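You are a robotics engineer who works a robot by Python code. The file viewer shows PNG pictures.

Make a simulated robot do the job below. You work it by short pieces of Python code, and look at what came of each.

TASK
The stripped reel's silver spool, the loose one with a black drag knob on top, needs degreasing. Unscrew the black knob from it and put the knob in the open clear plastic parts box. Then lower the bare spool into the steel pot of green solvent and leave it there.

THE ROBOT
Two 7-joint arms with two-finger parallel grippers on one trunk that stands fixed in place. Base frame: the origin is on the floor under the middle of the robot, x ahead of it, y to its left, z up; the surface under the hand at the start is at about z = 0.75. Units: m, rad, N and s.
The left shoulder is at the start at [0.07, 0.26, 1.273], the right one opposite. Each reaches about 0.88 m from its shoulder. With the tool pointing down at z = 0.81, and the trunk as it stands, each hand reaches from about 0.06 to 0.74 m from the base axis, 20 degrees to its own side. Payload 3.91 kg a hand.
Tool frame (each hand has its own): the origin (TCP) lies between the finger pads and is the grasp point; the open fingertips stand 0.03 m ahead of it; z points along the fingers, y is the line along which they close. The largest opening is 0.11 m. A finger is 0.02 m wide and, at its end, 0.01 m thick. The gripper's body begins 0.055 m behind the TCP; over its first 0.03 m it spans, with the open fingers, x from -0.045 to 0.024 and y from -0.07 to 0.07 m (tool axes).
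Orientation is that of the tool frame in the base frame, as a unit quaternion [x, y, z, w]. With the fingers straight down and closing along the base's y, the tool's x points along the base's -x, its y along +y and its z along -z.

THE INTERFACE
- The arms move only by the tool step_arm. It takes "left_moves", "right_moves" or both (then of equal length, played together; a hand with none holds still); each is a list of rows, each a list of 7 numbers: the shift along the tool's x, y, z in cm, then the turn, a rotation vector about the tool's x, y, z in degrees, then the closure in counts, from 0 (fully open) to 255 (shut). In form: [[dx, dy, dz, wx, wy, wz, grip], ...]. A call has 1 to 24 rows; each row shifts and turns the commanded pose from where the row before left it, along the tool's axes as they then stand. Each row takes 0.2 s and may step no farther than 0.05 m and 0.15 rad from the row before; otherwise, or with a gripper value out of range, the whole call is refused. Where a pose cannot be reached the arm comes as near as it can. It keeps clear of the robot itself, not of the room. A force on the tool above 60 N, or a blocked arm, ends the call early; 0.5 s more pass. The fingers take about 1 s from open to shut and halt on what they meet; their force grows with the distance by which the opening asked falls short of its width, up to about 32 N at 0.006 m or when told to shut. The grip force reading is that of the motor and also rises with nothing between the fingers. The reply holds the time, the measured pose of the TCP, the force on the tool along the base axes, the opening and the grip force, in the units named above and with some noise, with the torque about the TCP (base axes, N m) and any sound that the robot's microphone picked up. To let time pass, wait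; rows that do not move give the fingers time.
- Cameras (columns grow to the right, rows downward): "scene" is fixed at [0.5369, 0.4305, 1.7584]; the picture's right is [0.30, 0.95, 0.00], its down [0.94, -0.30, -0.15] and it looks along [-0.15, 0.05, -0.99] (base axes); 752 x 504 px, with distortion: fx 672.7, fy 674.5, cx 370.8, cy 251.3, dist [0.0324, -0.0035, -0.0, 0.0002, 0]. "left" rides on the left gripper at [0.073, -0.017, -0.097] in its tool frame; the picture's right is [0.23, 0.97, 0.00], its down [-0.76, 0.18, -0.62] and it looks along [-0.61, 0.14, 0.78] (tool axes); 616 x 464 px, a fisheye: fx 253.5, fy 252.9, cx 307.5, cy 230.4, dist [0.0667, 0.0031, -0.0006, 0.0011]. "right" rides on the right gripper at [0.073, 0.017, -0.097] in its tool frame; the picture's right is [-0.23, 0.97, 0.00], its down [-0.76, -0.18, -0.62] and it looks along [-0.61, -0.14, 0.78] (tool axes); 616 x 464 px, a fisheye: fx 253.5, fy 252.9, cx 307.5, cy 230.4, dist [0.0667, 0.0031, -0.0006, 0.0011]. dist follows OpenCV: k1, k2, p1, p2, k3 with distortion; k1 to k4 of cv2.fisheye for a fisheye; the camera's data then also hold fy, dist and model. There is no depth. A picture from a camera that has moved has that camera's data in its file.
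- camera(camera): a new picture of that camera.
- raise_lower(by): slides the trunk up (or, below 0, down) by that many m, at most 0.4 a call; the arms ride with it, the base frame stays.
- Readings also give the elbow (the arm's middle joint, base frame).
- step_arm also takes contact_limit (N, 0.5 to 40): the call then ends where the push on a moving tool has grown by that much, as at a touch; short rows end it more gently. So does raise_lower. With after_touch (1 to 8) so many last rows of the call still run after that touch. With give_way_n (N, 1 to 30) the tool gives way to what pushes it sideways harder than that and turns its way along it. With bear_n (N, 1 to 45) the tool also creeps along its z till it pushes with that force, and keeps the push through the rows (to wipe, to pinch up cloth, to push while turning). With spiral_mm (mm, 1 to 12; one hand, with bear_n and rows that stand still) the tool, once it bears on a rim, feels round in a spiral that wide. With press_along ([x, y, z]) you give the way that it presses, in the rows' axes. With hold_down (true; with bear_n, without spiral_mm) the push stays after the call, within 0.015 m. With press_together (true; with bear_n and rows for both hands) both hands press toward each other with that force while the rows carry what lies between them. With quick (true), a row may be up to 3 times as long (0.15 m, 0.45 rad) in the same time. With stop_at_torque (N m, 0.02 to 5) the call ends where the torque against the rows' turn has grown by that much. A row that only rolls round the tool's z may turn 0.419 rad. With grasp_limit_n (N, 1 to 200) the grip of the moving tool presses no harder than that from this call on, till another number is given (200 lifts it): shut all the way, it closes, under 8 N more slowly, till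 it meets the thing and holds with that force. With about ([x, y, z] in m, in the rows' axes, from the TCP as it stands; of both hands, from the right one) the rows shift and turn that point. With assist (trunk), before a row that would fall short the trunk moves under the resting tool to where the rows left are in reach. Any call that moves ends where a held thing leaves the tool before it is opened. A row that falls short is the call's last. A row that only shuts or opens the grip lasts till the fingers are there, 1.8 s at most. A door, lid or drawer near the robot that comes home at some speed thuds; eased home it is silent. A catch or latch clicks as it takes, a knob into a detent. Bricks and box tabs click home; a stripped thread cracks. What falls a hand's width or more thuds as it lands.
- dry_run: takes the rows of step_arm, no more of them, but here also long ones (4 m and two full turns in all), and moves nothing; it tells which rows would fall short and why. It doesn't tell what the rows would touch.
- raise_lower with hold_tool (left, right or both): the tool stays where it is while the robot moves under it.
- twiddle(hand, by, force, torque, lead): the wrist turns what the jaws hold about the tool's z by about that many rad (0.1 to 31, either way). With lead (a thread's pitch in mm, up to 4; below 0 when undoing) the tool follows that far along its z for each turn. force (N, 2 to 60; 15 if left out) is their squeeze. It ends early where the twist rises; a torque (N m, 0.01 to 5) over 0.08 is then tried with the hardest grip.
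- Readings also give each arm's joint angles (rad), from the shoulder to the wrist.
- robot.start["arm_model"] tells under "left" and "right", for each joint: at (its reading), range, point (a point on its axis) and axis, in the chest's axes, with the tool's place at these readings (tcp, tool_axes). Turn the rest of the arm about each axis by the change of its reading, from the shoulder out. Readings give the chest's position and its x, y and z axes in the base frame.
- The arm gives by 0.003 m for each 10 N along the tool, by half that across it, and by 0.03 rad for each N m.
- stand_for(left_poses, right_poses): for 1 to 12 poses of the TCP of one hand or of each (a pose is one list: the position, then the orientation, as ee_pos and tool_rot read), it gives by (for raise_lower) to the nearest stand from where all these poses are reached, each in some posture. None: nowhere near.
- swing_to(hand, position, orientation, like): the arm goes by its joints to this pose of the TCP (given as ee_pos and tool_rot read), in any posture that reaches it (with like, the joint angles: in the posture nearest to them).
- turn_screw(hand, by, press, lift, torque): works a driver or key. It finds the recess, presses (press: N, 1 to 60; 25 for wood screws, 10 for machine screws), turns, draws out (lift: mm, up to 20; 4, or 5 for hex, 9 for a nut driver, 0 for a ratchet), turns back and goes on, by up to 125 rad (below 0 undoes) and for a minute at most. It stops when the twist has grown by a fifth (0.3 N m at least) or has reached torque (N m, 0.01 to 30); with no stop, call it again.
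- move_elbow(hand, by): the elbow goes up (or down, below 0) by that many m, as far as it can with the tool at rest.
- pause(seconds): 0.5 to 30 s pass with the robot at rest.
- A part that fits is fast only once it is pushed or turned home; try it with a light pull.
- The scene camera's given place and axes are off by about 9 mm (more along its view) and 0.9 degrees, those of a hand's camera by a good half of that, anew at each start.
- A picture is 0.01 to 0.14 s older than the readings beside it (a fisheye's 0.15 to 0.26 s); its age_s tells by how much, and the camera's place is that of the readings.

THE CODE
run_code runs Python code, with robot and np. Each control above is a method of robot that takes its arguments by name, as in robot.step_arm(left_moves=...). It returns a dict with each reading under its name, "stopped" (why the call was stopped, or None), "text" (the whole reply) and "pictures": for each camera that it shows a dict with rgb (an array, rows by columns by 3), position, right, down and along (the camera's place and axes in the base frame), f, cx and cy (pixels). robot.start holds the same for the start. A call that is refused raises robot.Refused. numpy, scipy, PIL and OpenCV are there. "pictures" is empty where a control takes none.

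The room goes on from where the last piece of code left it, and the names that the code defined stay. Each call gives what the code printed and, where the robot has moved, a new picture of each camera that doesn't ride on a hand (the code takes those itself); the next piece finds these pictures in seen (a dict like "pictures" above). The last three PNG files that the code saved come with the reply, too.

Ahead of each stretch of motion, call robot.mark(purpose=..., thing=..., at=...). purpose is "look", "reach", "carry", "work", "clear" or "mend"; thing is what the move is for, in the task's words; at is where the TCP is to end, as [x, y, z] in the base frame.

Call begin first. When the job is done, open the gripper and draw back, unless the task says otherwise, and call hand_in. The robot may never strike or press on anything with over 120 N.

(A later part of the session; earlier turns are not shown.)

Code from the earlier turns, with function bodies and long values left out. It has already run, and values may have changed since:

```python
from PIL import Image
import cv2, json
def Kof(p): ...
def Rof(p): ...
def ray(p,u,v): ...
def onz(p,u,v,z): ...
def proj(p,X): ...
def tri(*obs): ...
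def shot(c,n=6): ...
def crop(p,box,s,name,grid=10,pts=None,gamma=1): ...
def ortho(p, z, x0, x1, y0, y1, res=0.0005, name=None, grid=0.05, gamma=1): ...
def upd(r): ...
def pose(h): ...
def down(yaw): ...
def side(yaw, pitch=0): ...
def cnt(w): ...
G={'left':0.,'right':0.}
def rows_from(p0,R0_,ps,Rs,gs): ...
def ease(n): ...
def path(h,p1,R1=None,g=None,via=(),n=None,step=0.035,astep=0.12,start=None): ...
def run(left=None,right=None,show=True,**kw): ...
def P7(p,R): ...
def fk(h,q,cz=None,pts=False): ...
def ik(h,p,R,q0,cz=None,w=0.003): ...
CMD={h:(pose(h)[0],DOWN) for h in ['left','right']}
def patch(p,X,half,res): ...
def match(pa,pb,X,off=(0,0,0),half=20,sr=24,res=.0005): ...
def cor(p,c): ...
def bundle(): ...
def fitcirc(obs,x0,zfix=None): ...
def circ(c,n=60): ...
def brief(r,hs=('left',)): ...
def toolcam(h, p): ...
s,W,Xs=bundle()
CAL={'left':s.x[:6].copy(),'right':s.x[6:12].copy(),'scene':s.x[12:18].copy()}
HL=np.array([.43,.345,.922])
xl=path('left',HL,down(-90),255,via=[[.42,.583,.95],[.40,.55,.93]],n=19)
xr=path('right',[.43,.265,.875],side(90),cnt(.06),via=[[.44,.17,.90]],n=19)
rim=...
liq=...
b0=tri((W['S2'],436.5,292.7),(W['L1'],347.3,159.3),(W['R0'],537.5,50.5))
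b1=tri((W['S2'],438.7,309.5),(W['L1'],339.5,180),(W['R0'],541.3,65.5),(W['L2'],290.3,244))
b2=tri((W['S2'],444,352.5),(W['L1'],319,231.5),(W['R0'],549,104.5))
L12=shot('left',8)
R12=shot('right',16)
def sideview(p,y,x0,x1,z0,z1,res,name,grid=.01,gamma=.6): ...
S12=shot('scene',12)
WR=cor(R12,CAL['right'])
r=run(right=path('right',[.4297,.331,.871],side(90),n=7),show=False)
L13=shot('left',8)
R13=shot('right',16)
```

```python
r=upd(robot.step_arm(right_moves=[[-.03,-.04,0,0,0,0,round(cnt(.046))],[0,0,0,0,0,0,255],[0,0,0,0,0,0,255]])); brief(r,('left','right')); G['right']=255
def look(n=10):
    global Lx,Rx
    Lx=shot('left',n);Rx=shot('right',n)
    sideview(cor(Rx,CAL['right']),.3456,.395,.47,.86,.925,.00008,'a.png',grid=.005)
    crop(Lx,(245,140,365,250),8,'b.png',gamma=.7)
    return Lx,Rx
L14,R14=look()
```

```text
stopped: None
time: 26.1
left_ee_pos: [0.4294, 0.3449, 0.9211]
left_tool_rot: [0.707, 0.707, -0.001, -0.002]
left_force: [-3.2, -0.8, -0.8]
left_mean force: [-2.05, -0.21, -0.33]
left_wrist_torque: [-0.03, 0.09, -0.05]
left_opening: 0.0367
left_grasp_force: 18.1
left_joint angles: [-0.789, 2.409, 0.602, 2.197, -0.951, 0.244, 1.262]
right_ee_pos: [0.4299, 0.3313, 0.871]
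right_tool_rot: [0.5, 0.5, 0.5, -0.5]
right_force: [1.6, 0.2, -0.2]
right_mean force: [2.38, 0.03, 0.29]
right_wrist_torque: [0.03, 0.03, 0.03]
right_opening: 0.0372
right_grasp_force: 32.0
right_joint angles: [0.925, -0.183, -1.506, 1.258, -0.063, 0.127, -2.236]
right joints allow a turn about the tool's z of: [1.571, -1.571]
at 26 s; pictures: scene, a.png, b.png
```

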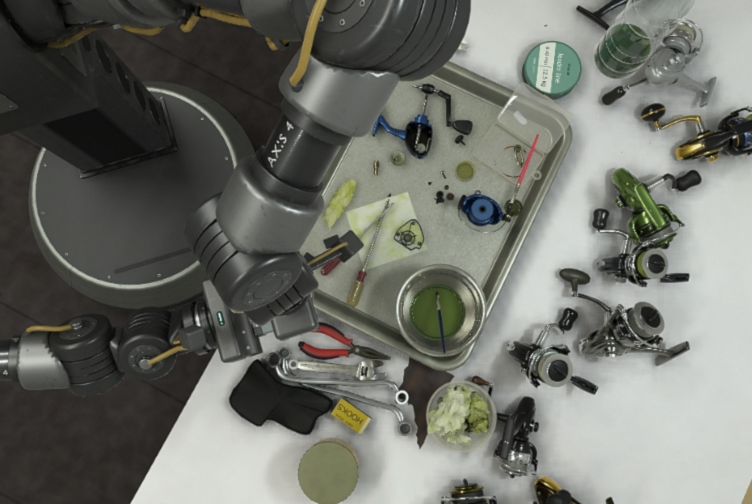

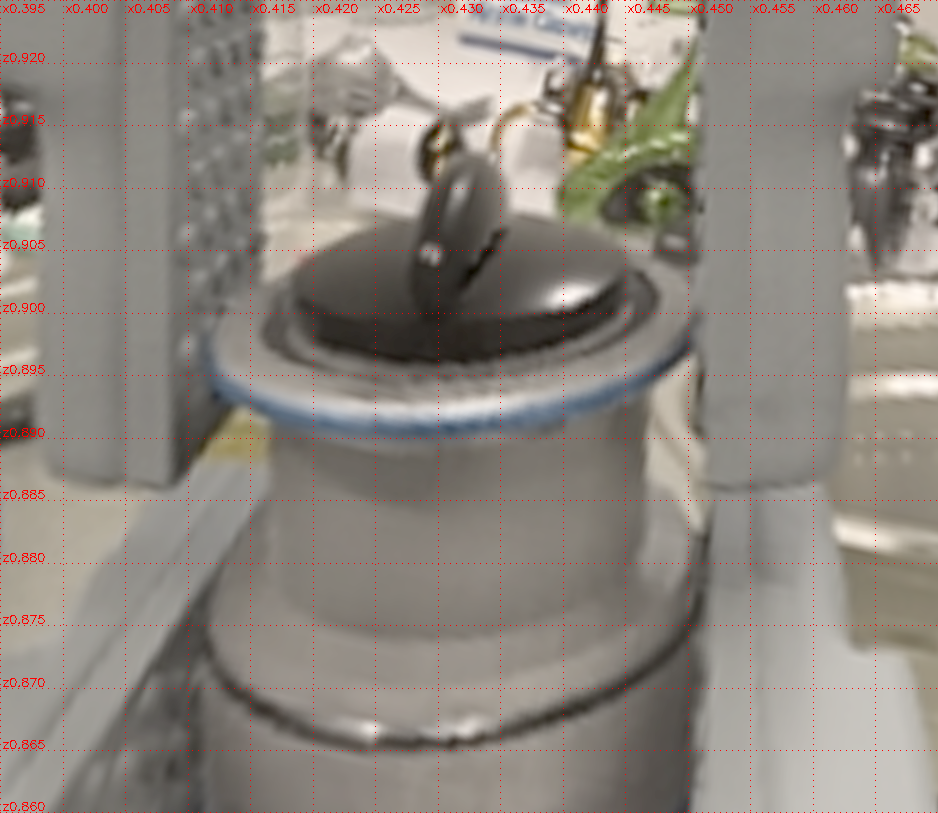

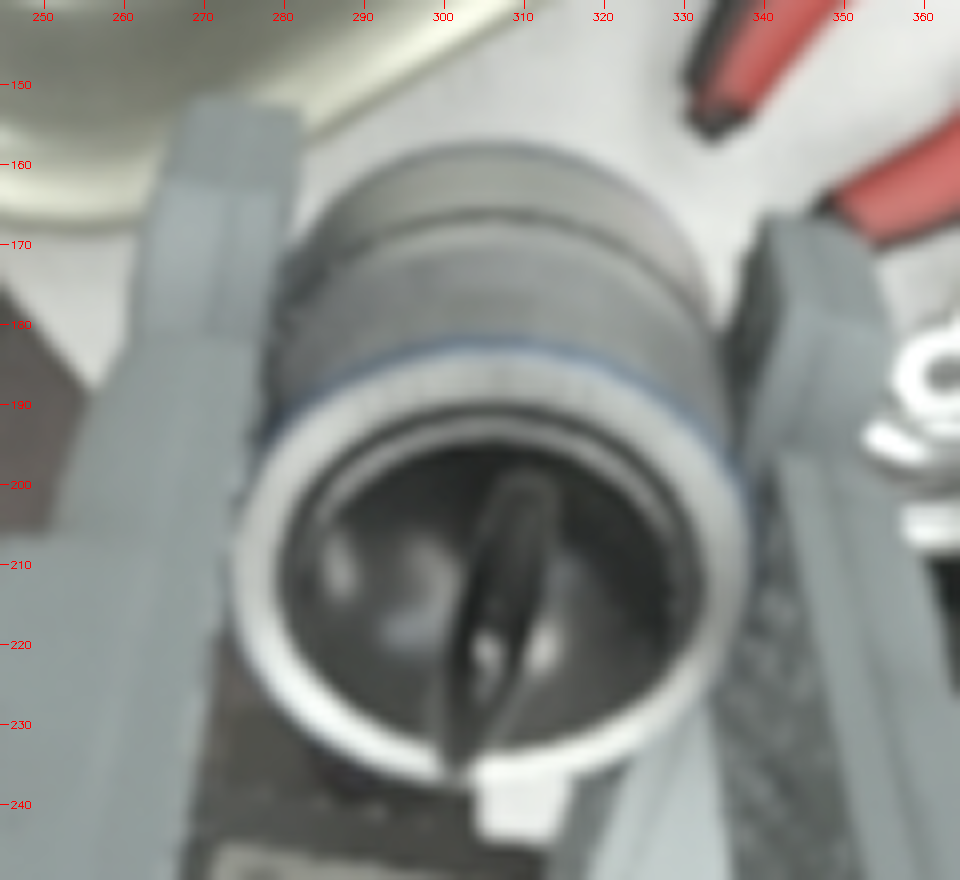

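```python
robot.mark(purpose='reach',thing="black drag knob's rim",at=[.429,.345,.934])
go=round(cnt(.048)); gn=round(cnt(.0295))
rows=[[0,0,0,0,0,0,go],[0,-.05,-.45,0,0,4,go],[0,-.05,-.6,0,0,8,go],[0,0,-.35,0,0,8,go]]+[[0,0,0,0,0,a,go] for a in (16,22,23,23,23,22)]+[[0,0,0,0,0,a,g_] for a,g_ in ((17,go),(10,gn),(4,gn))]
print(sum(x[5] for x in rows),robot.dry_run(left_moves=rows)['text'])
r=upd(robot.step_arm(left_moves=rows)); brief(r,('left','right')); G['left']=gn
L15,R15=look()
```

```text
180 every row is in reach
stopped: None
time: 29.6
left_ee_pos: [0.4296, 0.345, 0.9357]
left_tool_rot: [-0.707, 0.707, 0.002, -0.002]
left_force: [0.5, 0.8, -0.8]
left_wrist_torque: [0.04, -0.02, 0.01]
left_opening: 0.0316
left_grasp_force: 0.0
left_joint angles: [-0.74, 2.423, 0.579, 2.201, -0.941, 0.279, -1.876]
right_ee_pos: [0.4287, 0.3314, 0.8722]
right_tool_rot: [0.501, 0.5, 0.5, -0.499]
right_force: [0.3, 0.5, -0.3]
right_wrist_torque: [-0.03, 0.02, 0.03]
right_opening: 0.0372
right_grasp_force: 32.0
right_joint angles: [0.925, -0.18, -1.506, 1.264, -0.065, 0.126, -2.238]
left joints allow a turn about the tool's z of: [1.047, -4.887]
at 30 s; pictures: scene, a.png, b.png
```

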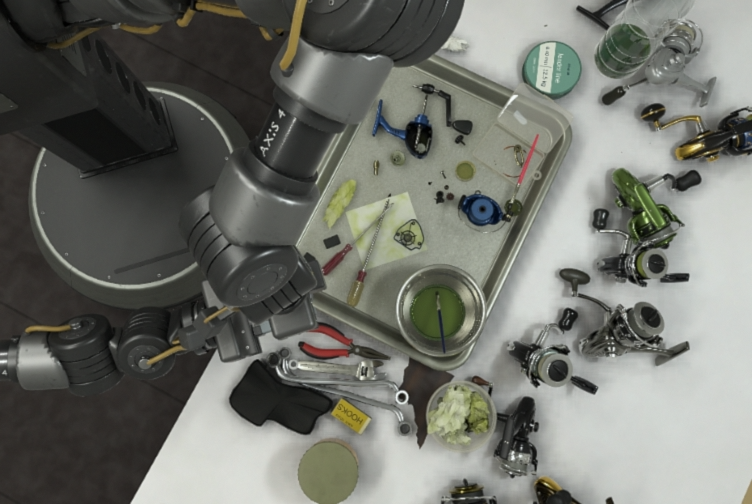

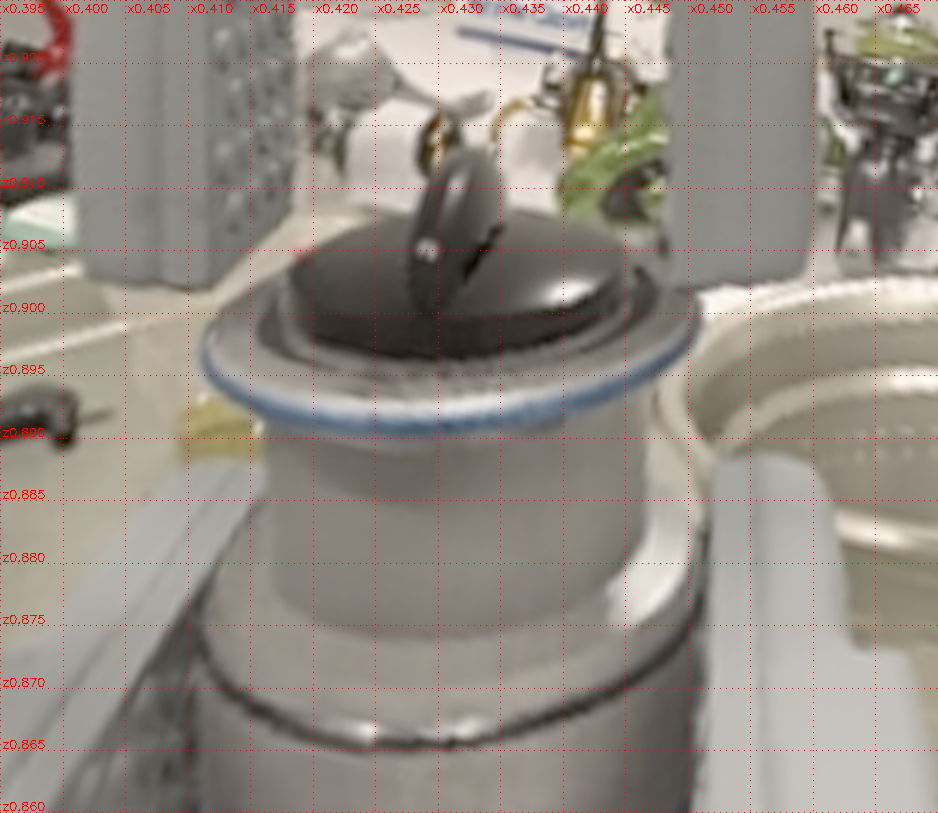

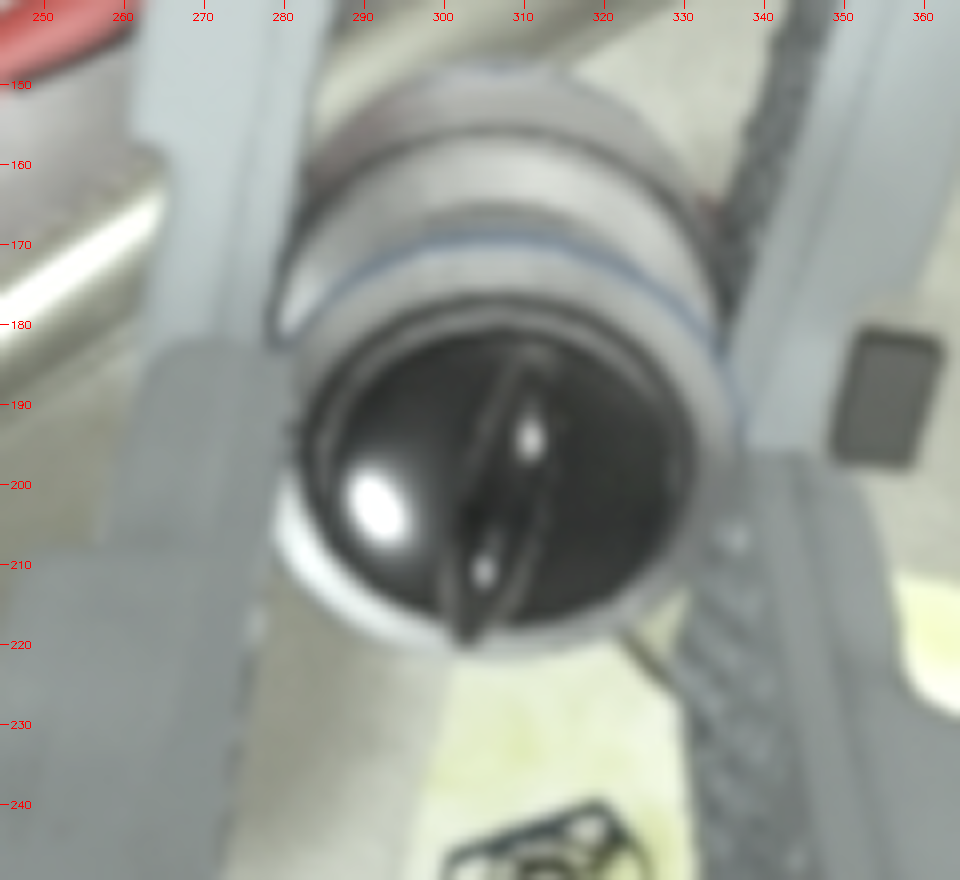

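```python
gn=round(cnt(.0282))
r=upd(robot.step_arm(left_moves=[[0,0,.08,0,0,0,gn]]*10,contact_limit=2.2)); brief(r,('left','right')); G['left']=gn
L16,R16=look()
```

```text
stopped: stopped in row 9 (left hand): the force on the tool changed by as much as was asked; the commanded pose now lies on the row's line, as far along as the tool got
time: 31.8
left_ee_pos: [0.4294, 0.3458, 0.9313]
left_tool_rot: [-0.707, 0.707, 0.002, -0.002]
left_force: [-0.5, 0.2, 0.8]
left_wrist_torque: [-0.03, 0.02, -0.01]
left_opening: 0.0277
left_grasp_force: 0.0
left_joint angles: [-0.752, 2.423, 0.576, 2.199, -0.934, 0.269, -1.878]
right_ee_pos: [0.4284, 0.3313, 0.871]
right_tool_rot: [0.501, 0.5, 0.5, -0.498]
right_force: [0.2, 0.3, 1.7]
right_wrist_torque: [-0.04, 0.01, -0.01]
right_opening: 0.0372
right_grasp_force: 32.2
right_joint angles: [0.923, -0.182, -1.508, 1.258, -0.063, 0.129, -2.238]
left joints allow a turn about the tool's z of: [1.047, -4.887]
stopped in row 9 (left hand): the force on the tool changed by as much as was asked; the commanded pose now lies on the row's line, as far along as the tool got
at 32 s; pictures: scene, a.png, b.png
```

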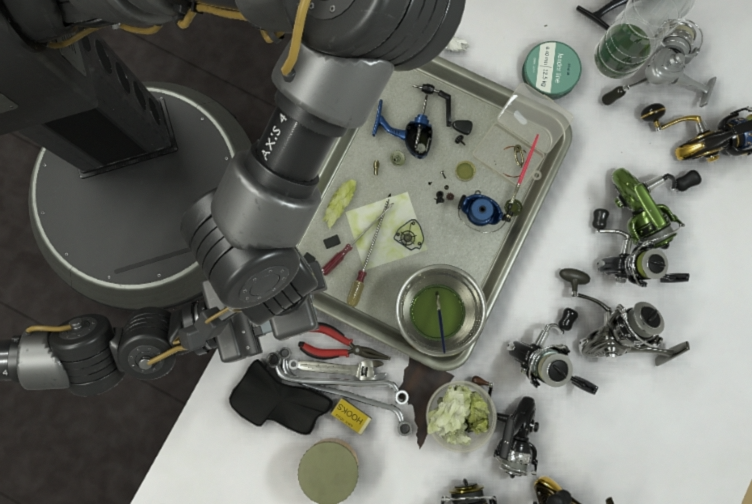

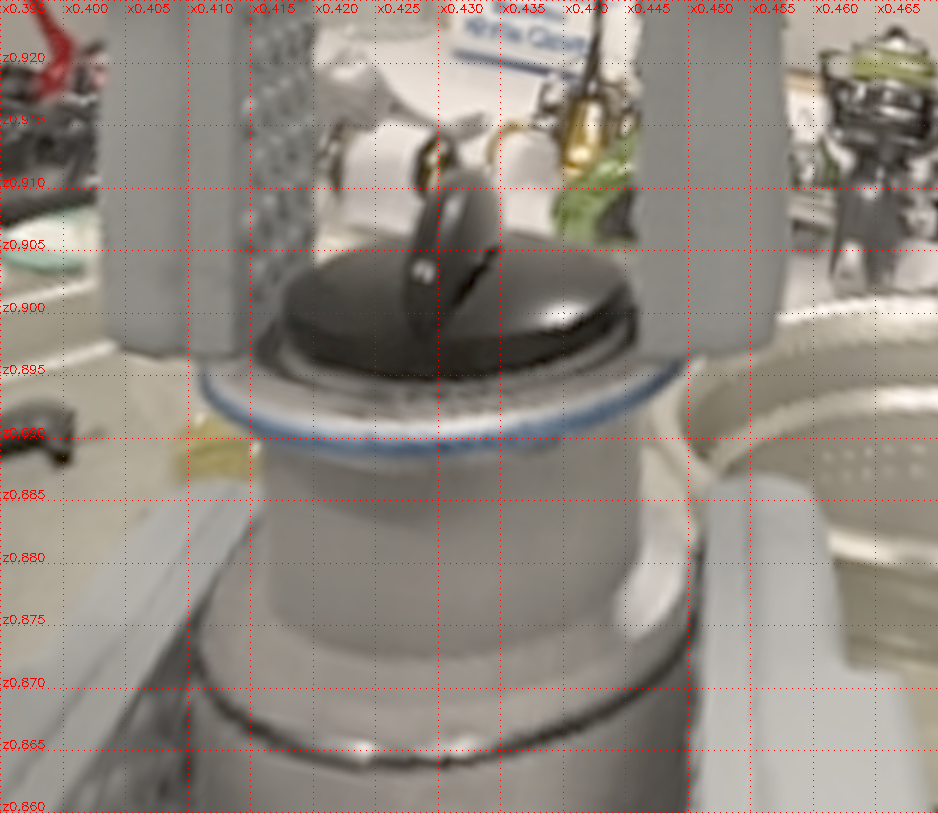

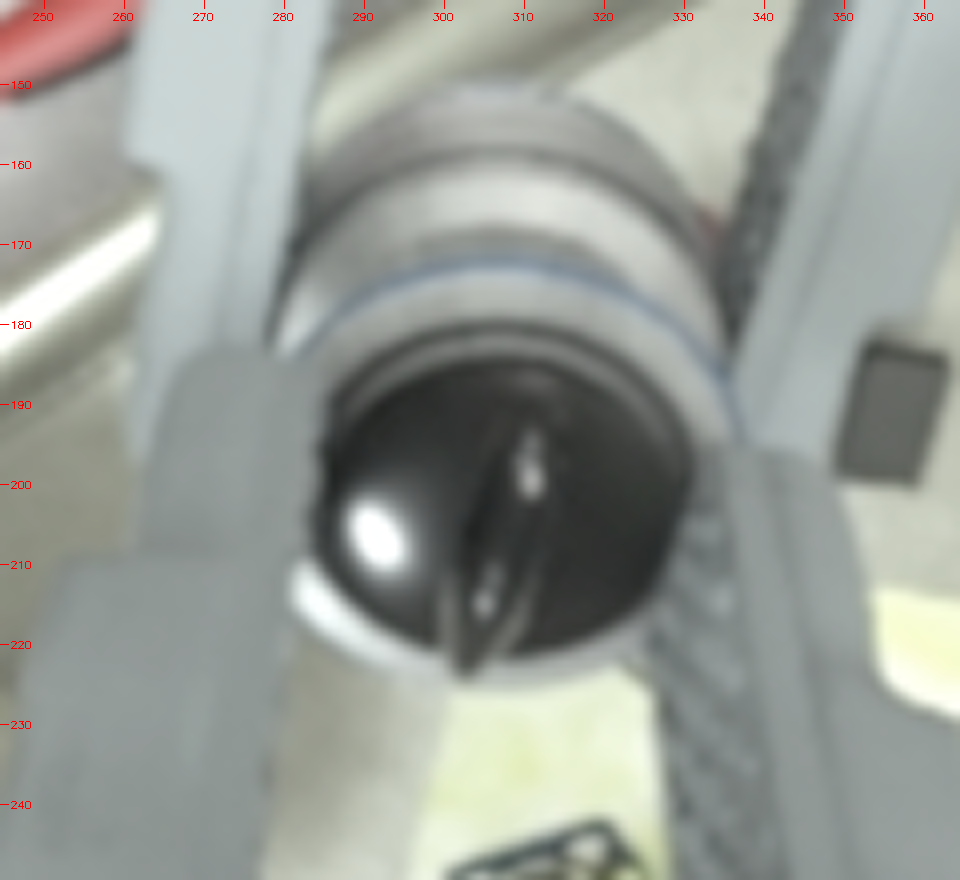

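```python
robot.mark(purpose='work',thing='unscrew the black drag knob',at=[.429,.345,.932])
r=upd(robot.step_arm(left_moves=[[0,0,0,0,0,0,255]]*2,grasp_limit_n=200)); brief(r,('left','right')); G['left']=255
if r['left_opening']>.02:
    r=upd(robot.step_arm(left_moves=[[0,0,0,0,0,-a,255] for a in (3,6,9,12,15,18,15,9,3)],stop_at_torque=.9)); brief(r,('left','right'))
L17,R17=look()
```

```text
stopped: None
time: 32.5
left_ee_pos: [0.4292, 0.3453, 0.9317]
left_tool_rot: [-0.707, 0.707, 0.002, -0.003]
left_force: [0.0, -0.3, -0.3]
left_mean force: [-0.44, 0.08, 0.32]
left_wrist_torque: [-0.03, 0.02, -0.02]
left_opening: 0.0249
left_grasp_force: 32.6
left_joint angles: [-0.752, 2.424, 0.576, 2.199, -0.934, 0.271, -1.876]
right_ee_pos: [0.4285, 0.3314, 0.8708]
right_tool_rot: [0.501, 0.5, 0.5, -0.499]
right_force: [-0.3, 0.5, 0.8]
right_mean force: [0.19, 0.58, -0.04]
right_wrist_torque: [-0.02, 0.0, -0.04]
right_opening: 0.0372
right_grasp_force: 31.9
right_joint angles: [0.923, -0.182, -1.508, 1.258, -0.063, 0.129, -2.238]
left joints allow a turn about the tool's z of: [1.047, -4.887]
stopped: None
time: 34.7
left_ee_pos: [0.4286, 0.3452, 0.9311]
left_tool_rot: [1.0, 0.002, -0.003, 0.002]
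left_force: [-1.2, -0.8, 2.0]
left_wrist_torque: [-0.07, -0.01, -0.03]
left_opening: 0.0249
left_grasp_force: 32.2
left_joint angles: [-0.768, 2.402, 0.616, 2.199, -0.969, 0.271, -0.305]
right_ee_pos: [0.4284, 0.3316, 0.871]
right_tool_rot: [0.5, 0.5, 0.5, -0.5]
right_force: [1.2, 2.1, -0.1]
right_wrist_torque: [0.02, 0.04, -0.01]
right_opening: 0.0372
right_grasp_force: 31.6
right_joint angles: [0.923, -0.182, -1.508, 1.258, -0.063, 0.129, -2.238]
left joints allow a turn about the tool's z of: [2.618, -3.316]
at 35 s; pictures: scene, a.png, b.png
```

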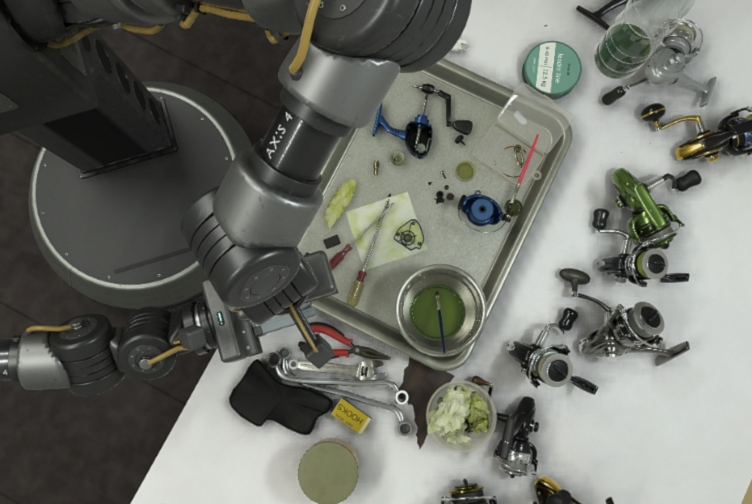

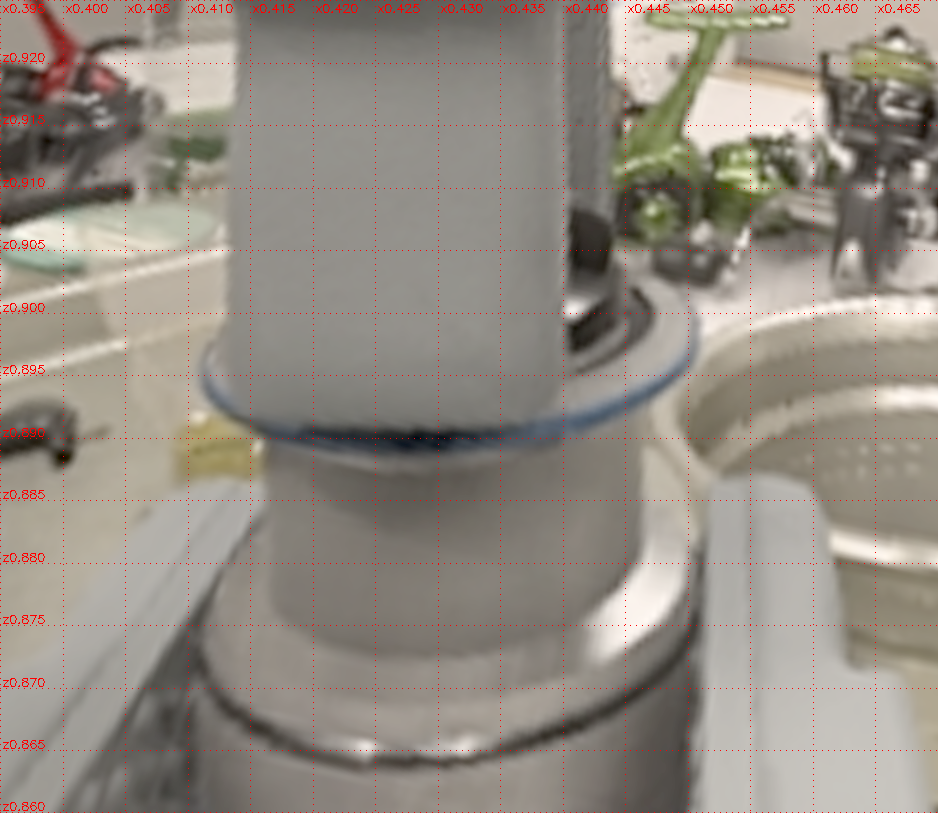

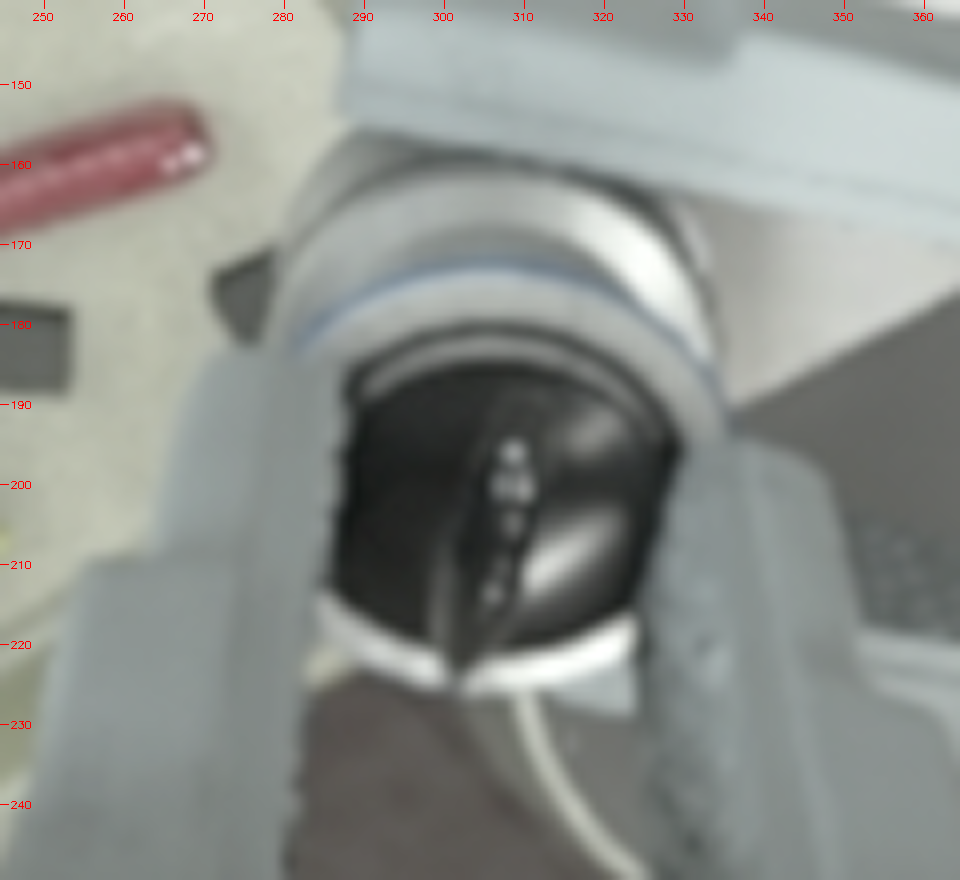

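```python
def roll(total,g,rise=0,first=(6,14),last=(14,6),mx=23.5):
    sg=np.sign(total); rest=abs(total)-sum(first)-sum(last); n=int(np.ceil(rest/mx))
    A=list(first)+[rest/n]*n+list(last)
    return [[0,0,float(-rise*100*a/abs(total)),0,0,float(sg*a),g] for a in A]
try:
    r=upd(robot.step_arm(left_moves=roll(-180,255,.0007)+[[0,0,0,0,0,0,255]]*3,stop_at_torque=.6))
except robot.Refused as e:
    print('refused',e)
    rows=roll(-180,255); rows[0][2]=-.04; rows[-1][2]=-.03
    r=upd(robot.step_arm(left_moves=rows+[[0,0,0,0,0,0,255]]*3,stop_at_torque=.6))
brief(r,('left','right'))
L18,R18=look()
```

```text
stopped: None
time: 37.4
left_ee_pos: [0.4297, 0.3448, 0.9325]
left_tool_rot: [0.0, 1.0, 0.0, -0.001]
left_force: [-0.8, -0.5, -0.2]
left_mean force: [-0.71, -0.8, 0.01]
left_wrist_torque: [0.05, 0.0, 0.0]
left_opening: 0.0249
left_grasp_force: 32.0
left_joint angles: [-0.798, 2.374, 0.682, 2.199, -1.03, 0.265, 2.831]
right_ee_pos: [0.4285, 0.3313, 0.8713]
right_tool_rot: [0.501, 0.501, 0.499, -0.499]
right_force: [1.1, 0.6, -0.4]
right_mean force: [0.49, 0.78, 0.02]
right_wrist_torque: [-0.07, 0.02, -0.04]
right_opening: 0.0372
right_grasp_force: 32.5
right_joint angles: [0.927, -0.182, -1.506, 1.26, -0.066, 0.124, -2.236]
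left joints allow a turn about the tool's z of: [5.76, -0.175]
at 37 s; pictures: scene, a.png, b.png
```

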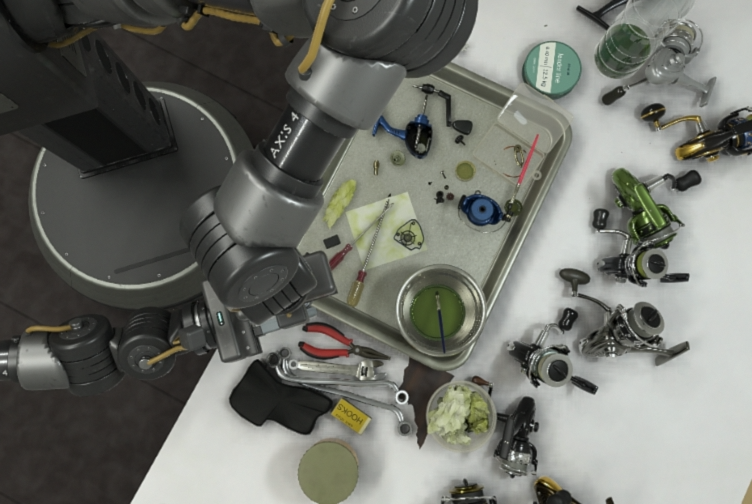

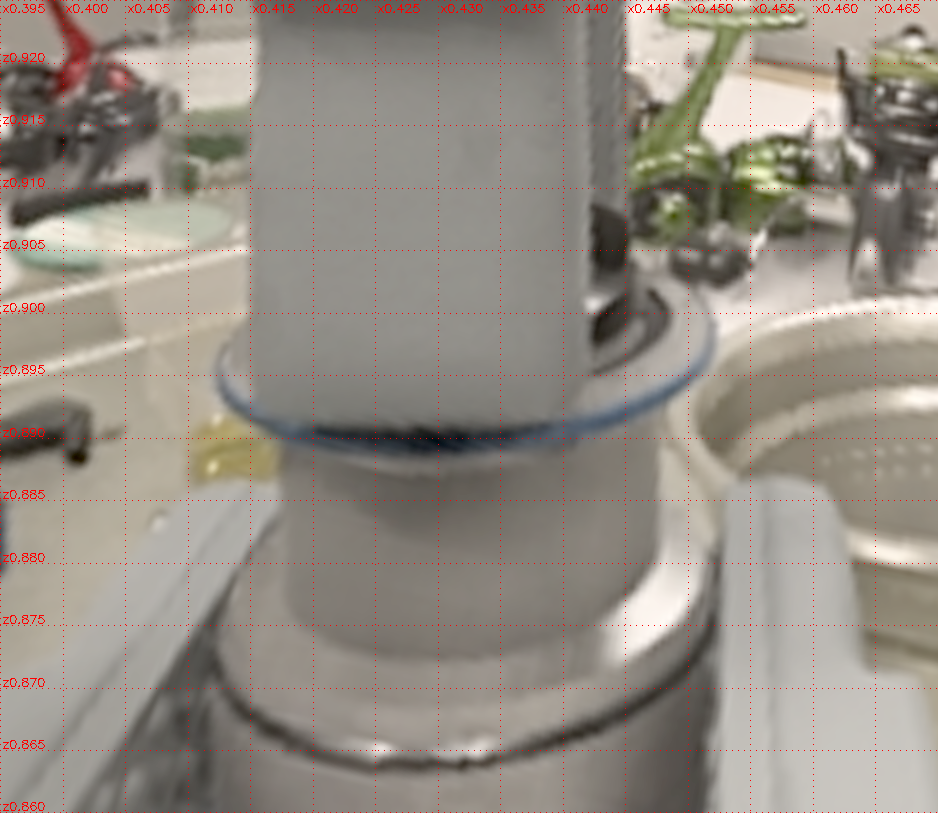

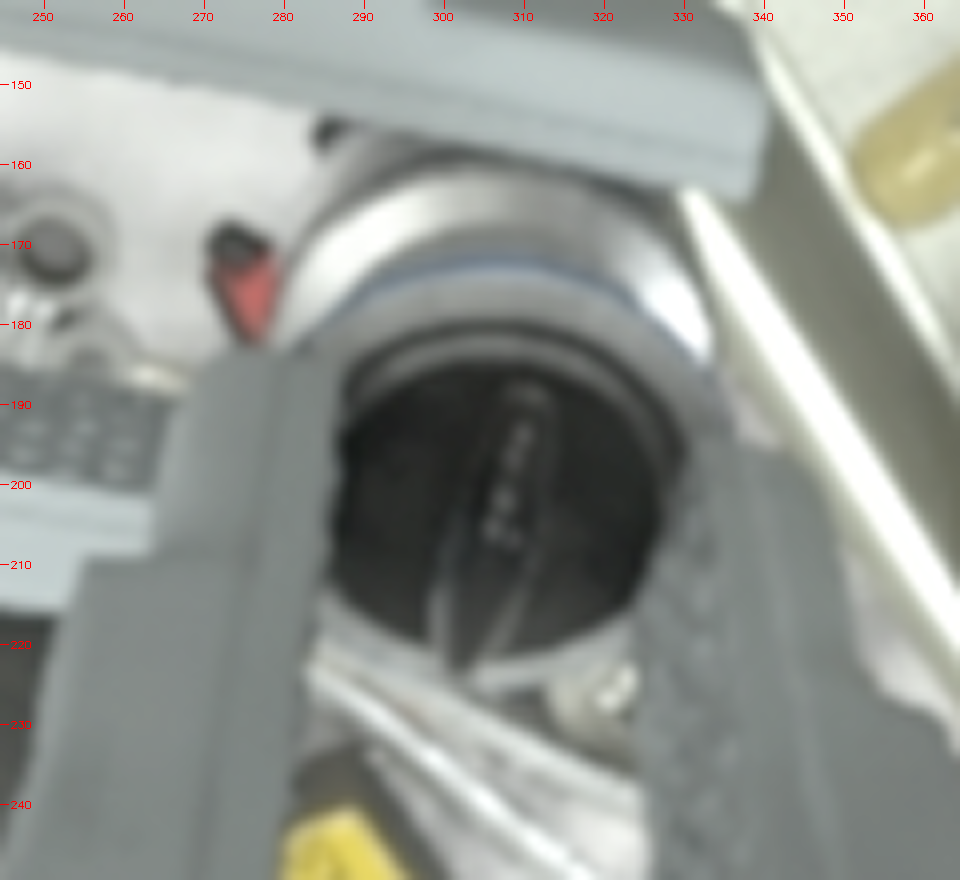

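```python
gb=round(cnt(.033))
def regrip(dz,ang=325):
    r=upd(robot.step_arm(left_moves=[[0,0,0,0,0,0,gb]]+roll(ang,gb,-dz)+[[0,0,0,0,0,0,255]]*2)); brief(r,('left',)); return r
def stroke(rise,ang=325):
    r=upd(robot.step_arm(left_moves=roll(-ang,255,rise)+[[0,0,0,0,0,0,255]]*3,stop_at_torque=.6)); brief(r,('left','right')); return r
r=regrip(.0005)
L19,R19=look(); import shutil; shutil.copy('a.png','c.png')
if r['left_opening']>.022 and not r['stopped']:
    r=stroke(.0016); L20,R20=look()
```

```text
stopped: None
time: 42.6
left_ee_pos: [0.4295, 0.3447, 0.9323]
left_tool_rot: [-0.298, 0.954, -0.001, -0.001]
left_force: [1.4, -1.2, 1.1]
left_mean force: [0.05, -0.05, -0.15]
left_wrist_torque: [-0.02, -0.01, 0.03]
left_opening: 0.0248
left_grasp_force: 31.9
left_joint angles: [-0.768, 2.402, 0.614, 2.203, -0.967, 0.262, -2.841]
left joints allow a turn about the tool's z of: [0.175, -5.76]
stopped: None
time: 46.7
left_ee_pos: [0.4298, 0.3443, 0.9333]
left_tool_rot: [0.002, 1.0, -0.002, -0.002]
left_force: [-0.2, -1.3, -2.7]
left_mean force: [-0.16, -1.19, -2.36]
left_wrist_torque: [-0.03, -0.02, 0.05]
left_opening: 0.0248
left_grasp_force: 32.3
left_joint angles: [-0.836, 2.339, 0.759, 2.196, -1.096, 0.267, 2.819]
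right_ee_pos: [0.4288, 0.3321, 0.8719]
right_tool_rot: [0.501, 0.5, 0.5, -0.499]
right_force: [0.1, 0.7, 2.5]
right_mean force: [-0.09, 1.3, 2.37]
right_wrist_torque: [0.01, 0.01, -0.03]
right_opening: 0.0372
right_grasp_force: 31.5
right_joint angles: [0.925, -0.182, -1.506, 1.26, -0.065, 0.127, -2.236]
left joints allow a turn about the tool's z of: [5.76, -0.175]
at 47 s; pictures: scene, c.png, a.png, b.png
```

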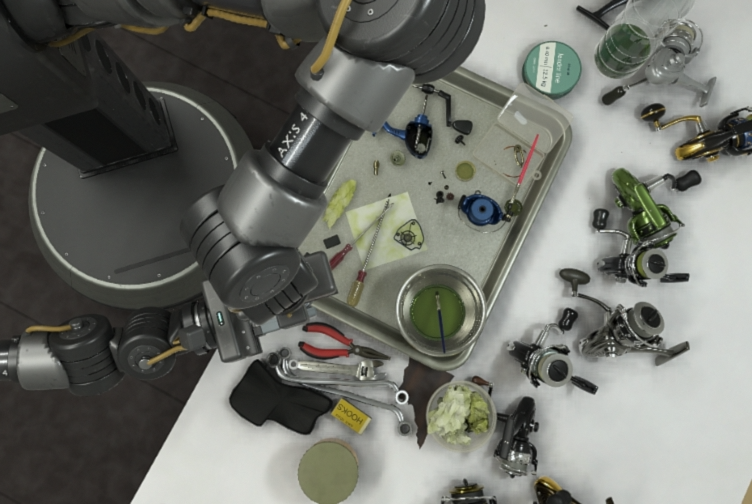

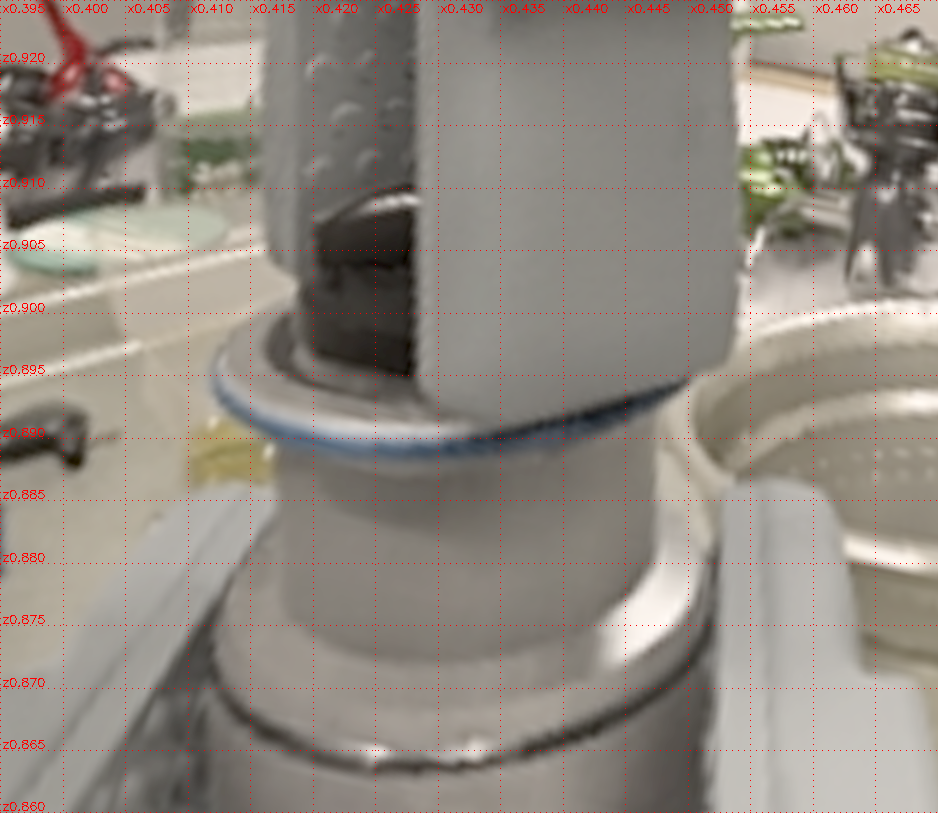

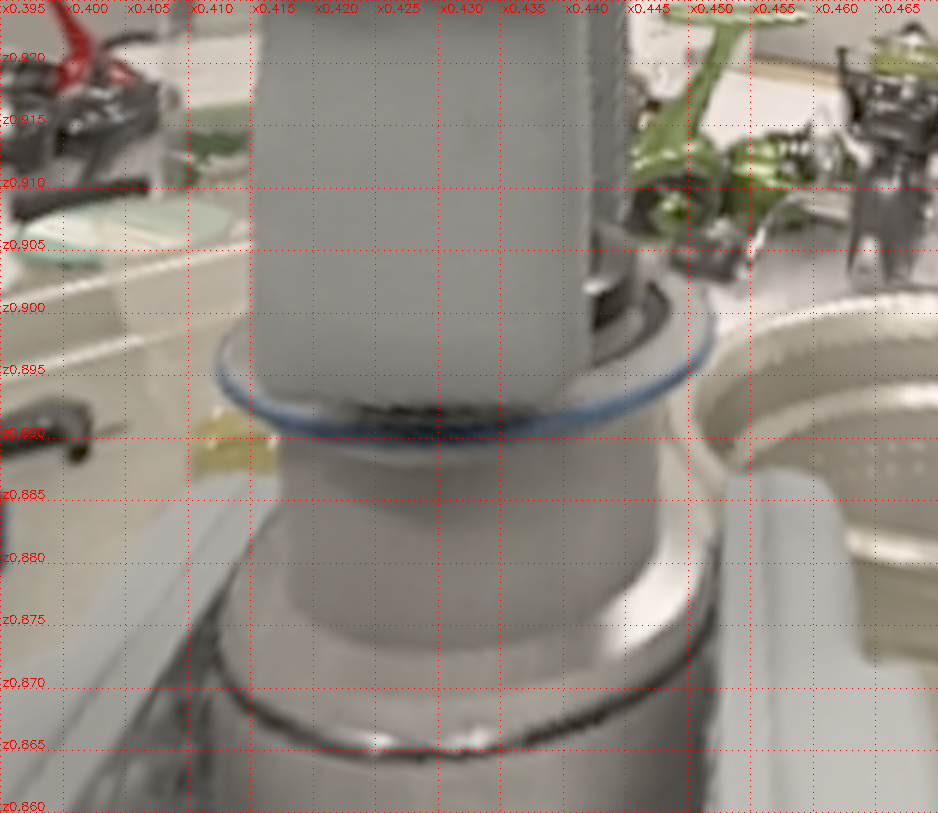

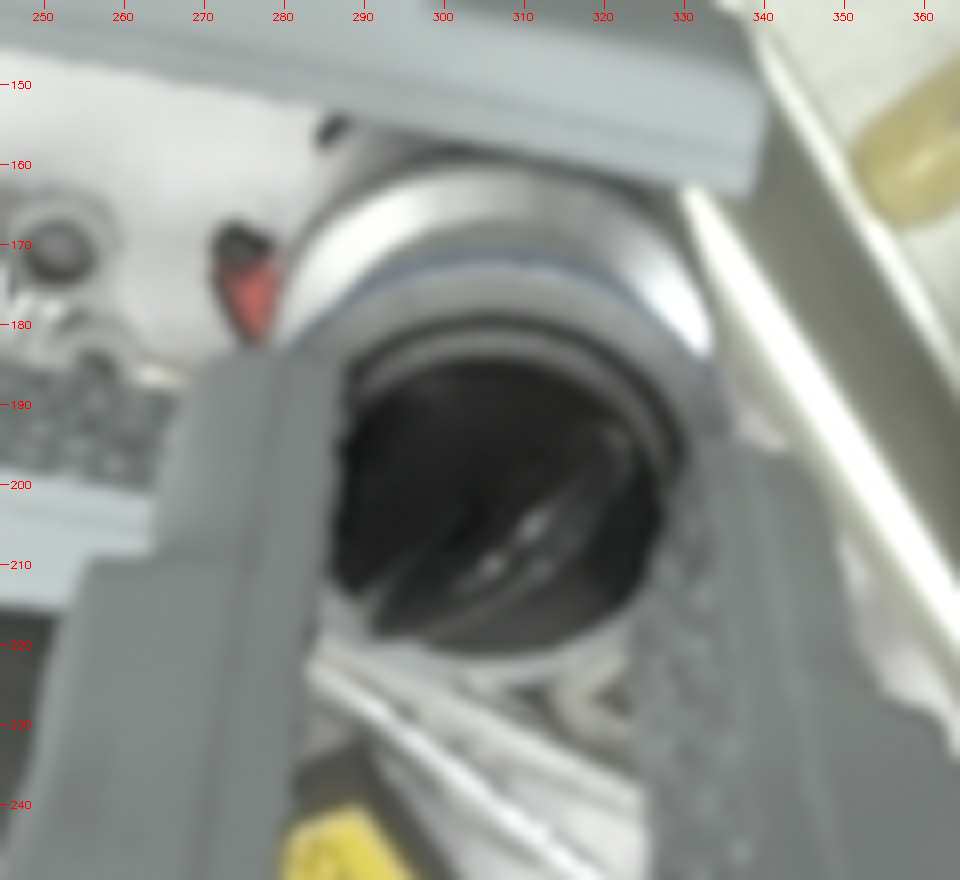

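```python
r=regrip(.0017)
L21,R21=look(); shutil.copy('a.png','c.png')
if r['left_opening']>.022 and not r['stopped']:
    r=stroke(.0016,320); L22,R22=look()
```

```text
stopped: None
time: 51.9
left_ee_pos: [0.4284, 0.3453, 0.9322]
left_tool_rot: [-0.301, 0.953, -0.001, -0.002]
left_force: [0.2, -0.3, 0.1]
left_mean force: [-0.04, -0.57, -0.08]
left_wrist_torque: [-0.03, -0.03, 0.03]
left_opening: 0.0243
left_grasp_force: 32.8
left_joint angles: [-0.763, 2.405, 0.611, 2.199, -0.967, 0.272, -2.838]
left joints allow a turn about the tool's z of: [0.175, -5.76]
stopped: None
time: 55.8
left_ee_pos: [0.4287, 0.3444, 0.9324]
left_tool_rot: [0.044, 0.999, 0.001, 0.0]
left_force: [0.0, -0.1, -0.1]
left_mean force: [0.3, -0.62, -0.1]
left_wrist_torque: [-0.01, -0.05, -0.03]
left_opening: 0.0243
left_grasp_force: 31.4
left_joint angles: [-0.838, 2.339, 0.763, 2.204, -1.1, 0.255, 2.74]
right_ee_pos: [0.4287, 0.3316, 0.8714]
right_tool_rot: [0.5, 0.501, 0.5, -0.499]
right_force: [-0.9, 0.0, -0.2]
right_mean force: [-0.34, 0.54, 0.38]
right_wrist_torque: [-0.02, -0.04, -0.03]
right_opening: 0.0372
right_grasp_force: 32.5
right_joint angles: [0.925, -0.182, -1.508, 1.26, -0.063, 0.129, -2.238]
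left joints allow a turn about the tool's z of: [5.76, -0.175]
at 56 s; pictures: scene, c.png, a.png, b.png
```

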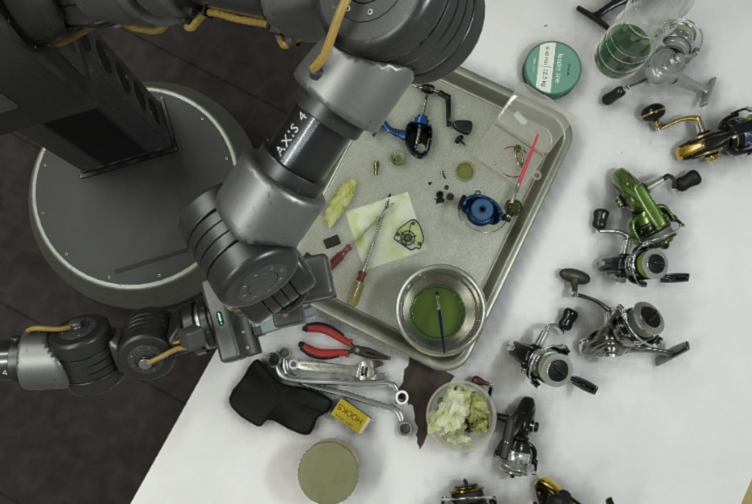

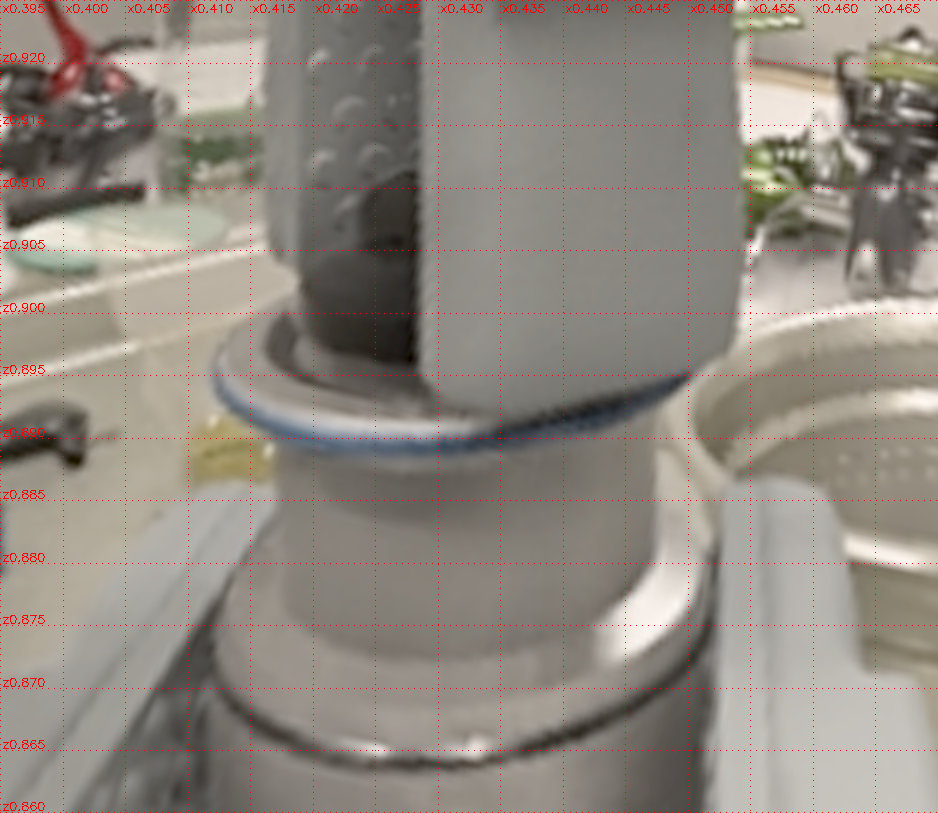

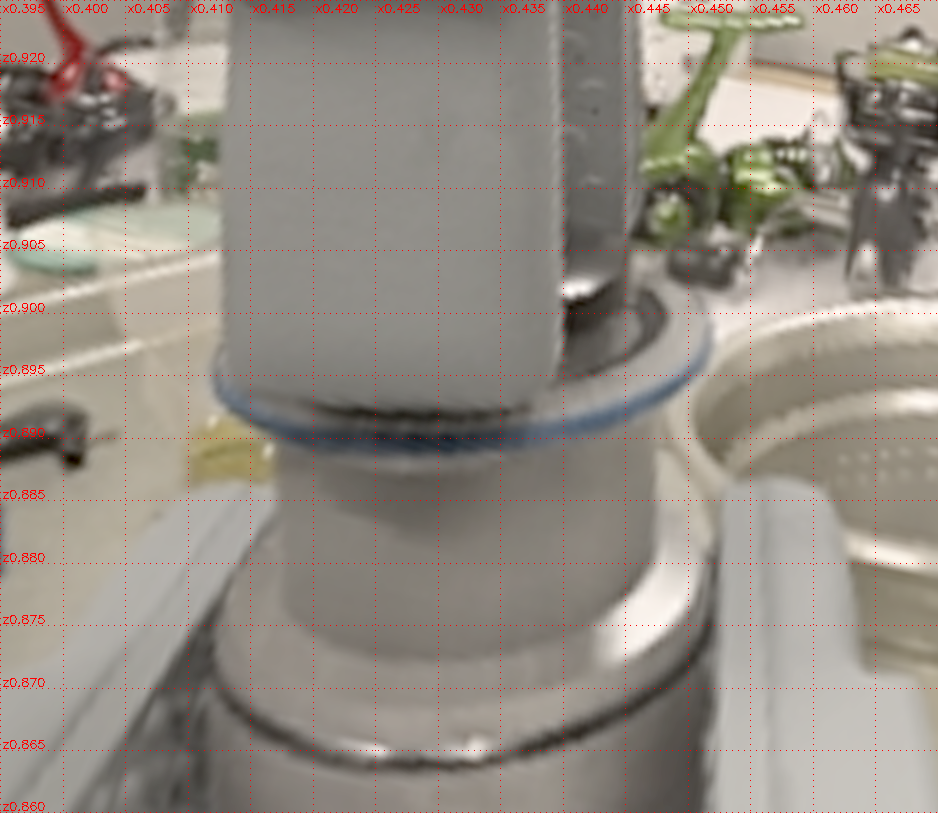

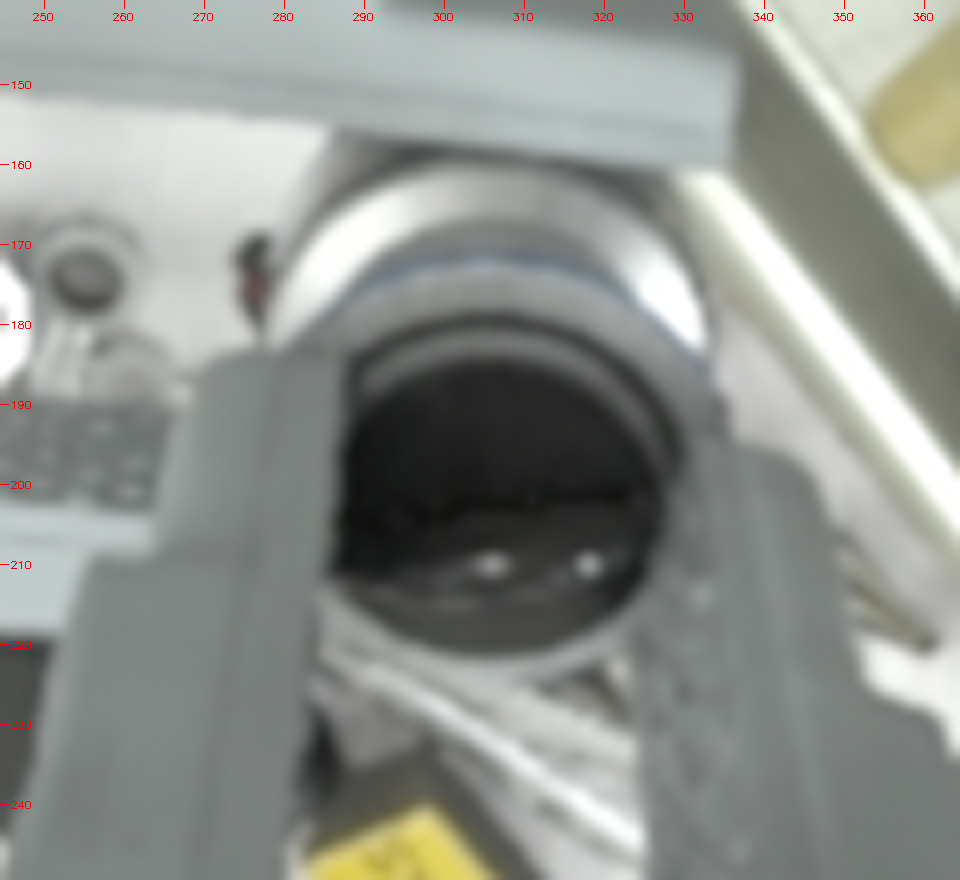

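```python
r=upd(robot.step_arm(left_moves=[[0,0,-d,0,0,0,255] for d in (.08,.08,.08,.08,.1,.1,.15,.2,.2,.15)],contact_limit=3)); brief(r,('left','right'))
L23,R23=look()
```

```text
stopped: None
time: 58.1
left_ee_pos: [0.4288, 0.3447, 0.9457]
left_tool_rot: [0.045, 0.999, 0.001, 0.0]
left_force: [1.2, 0.5, 0.7]
left_wrist_torque: [-0.01, -0.02, -0.01]
left_opening: 0.0243
left_grasp_force: 32.0
left_joint angles: [-0.806, 2.342, 0.766, 2.199, -1.11, 0.288, 2.737]
right_ee_pos: [0.4297, 0.3311, 0.8712]
right_tool_rot: [0.5, 0.501, 0.5, -0.5]
right_force: [0.9, 0.3, 0.0]
right_wrist_torque: [0.0, 0.02, -0.01]
right_opening: 0.0372
right_grasp_force: 31.8
right_joint angles: [0.923, -0.182, -1.508, 1.26, -0.063, 0.129, -2.238]
left joints allow a turn about the tool's z of: [5.76, -0.175]
at 58 s; pictures: scene, a.png, b.png
```

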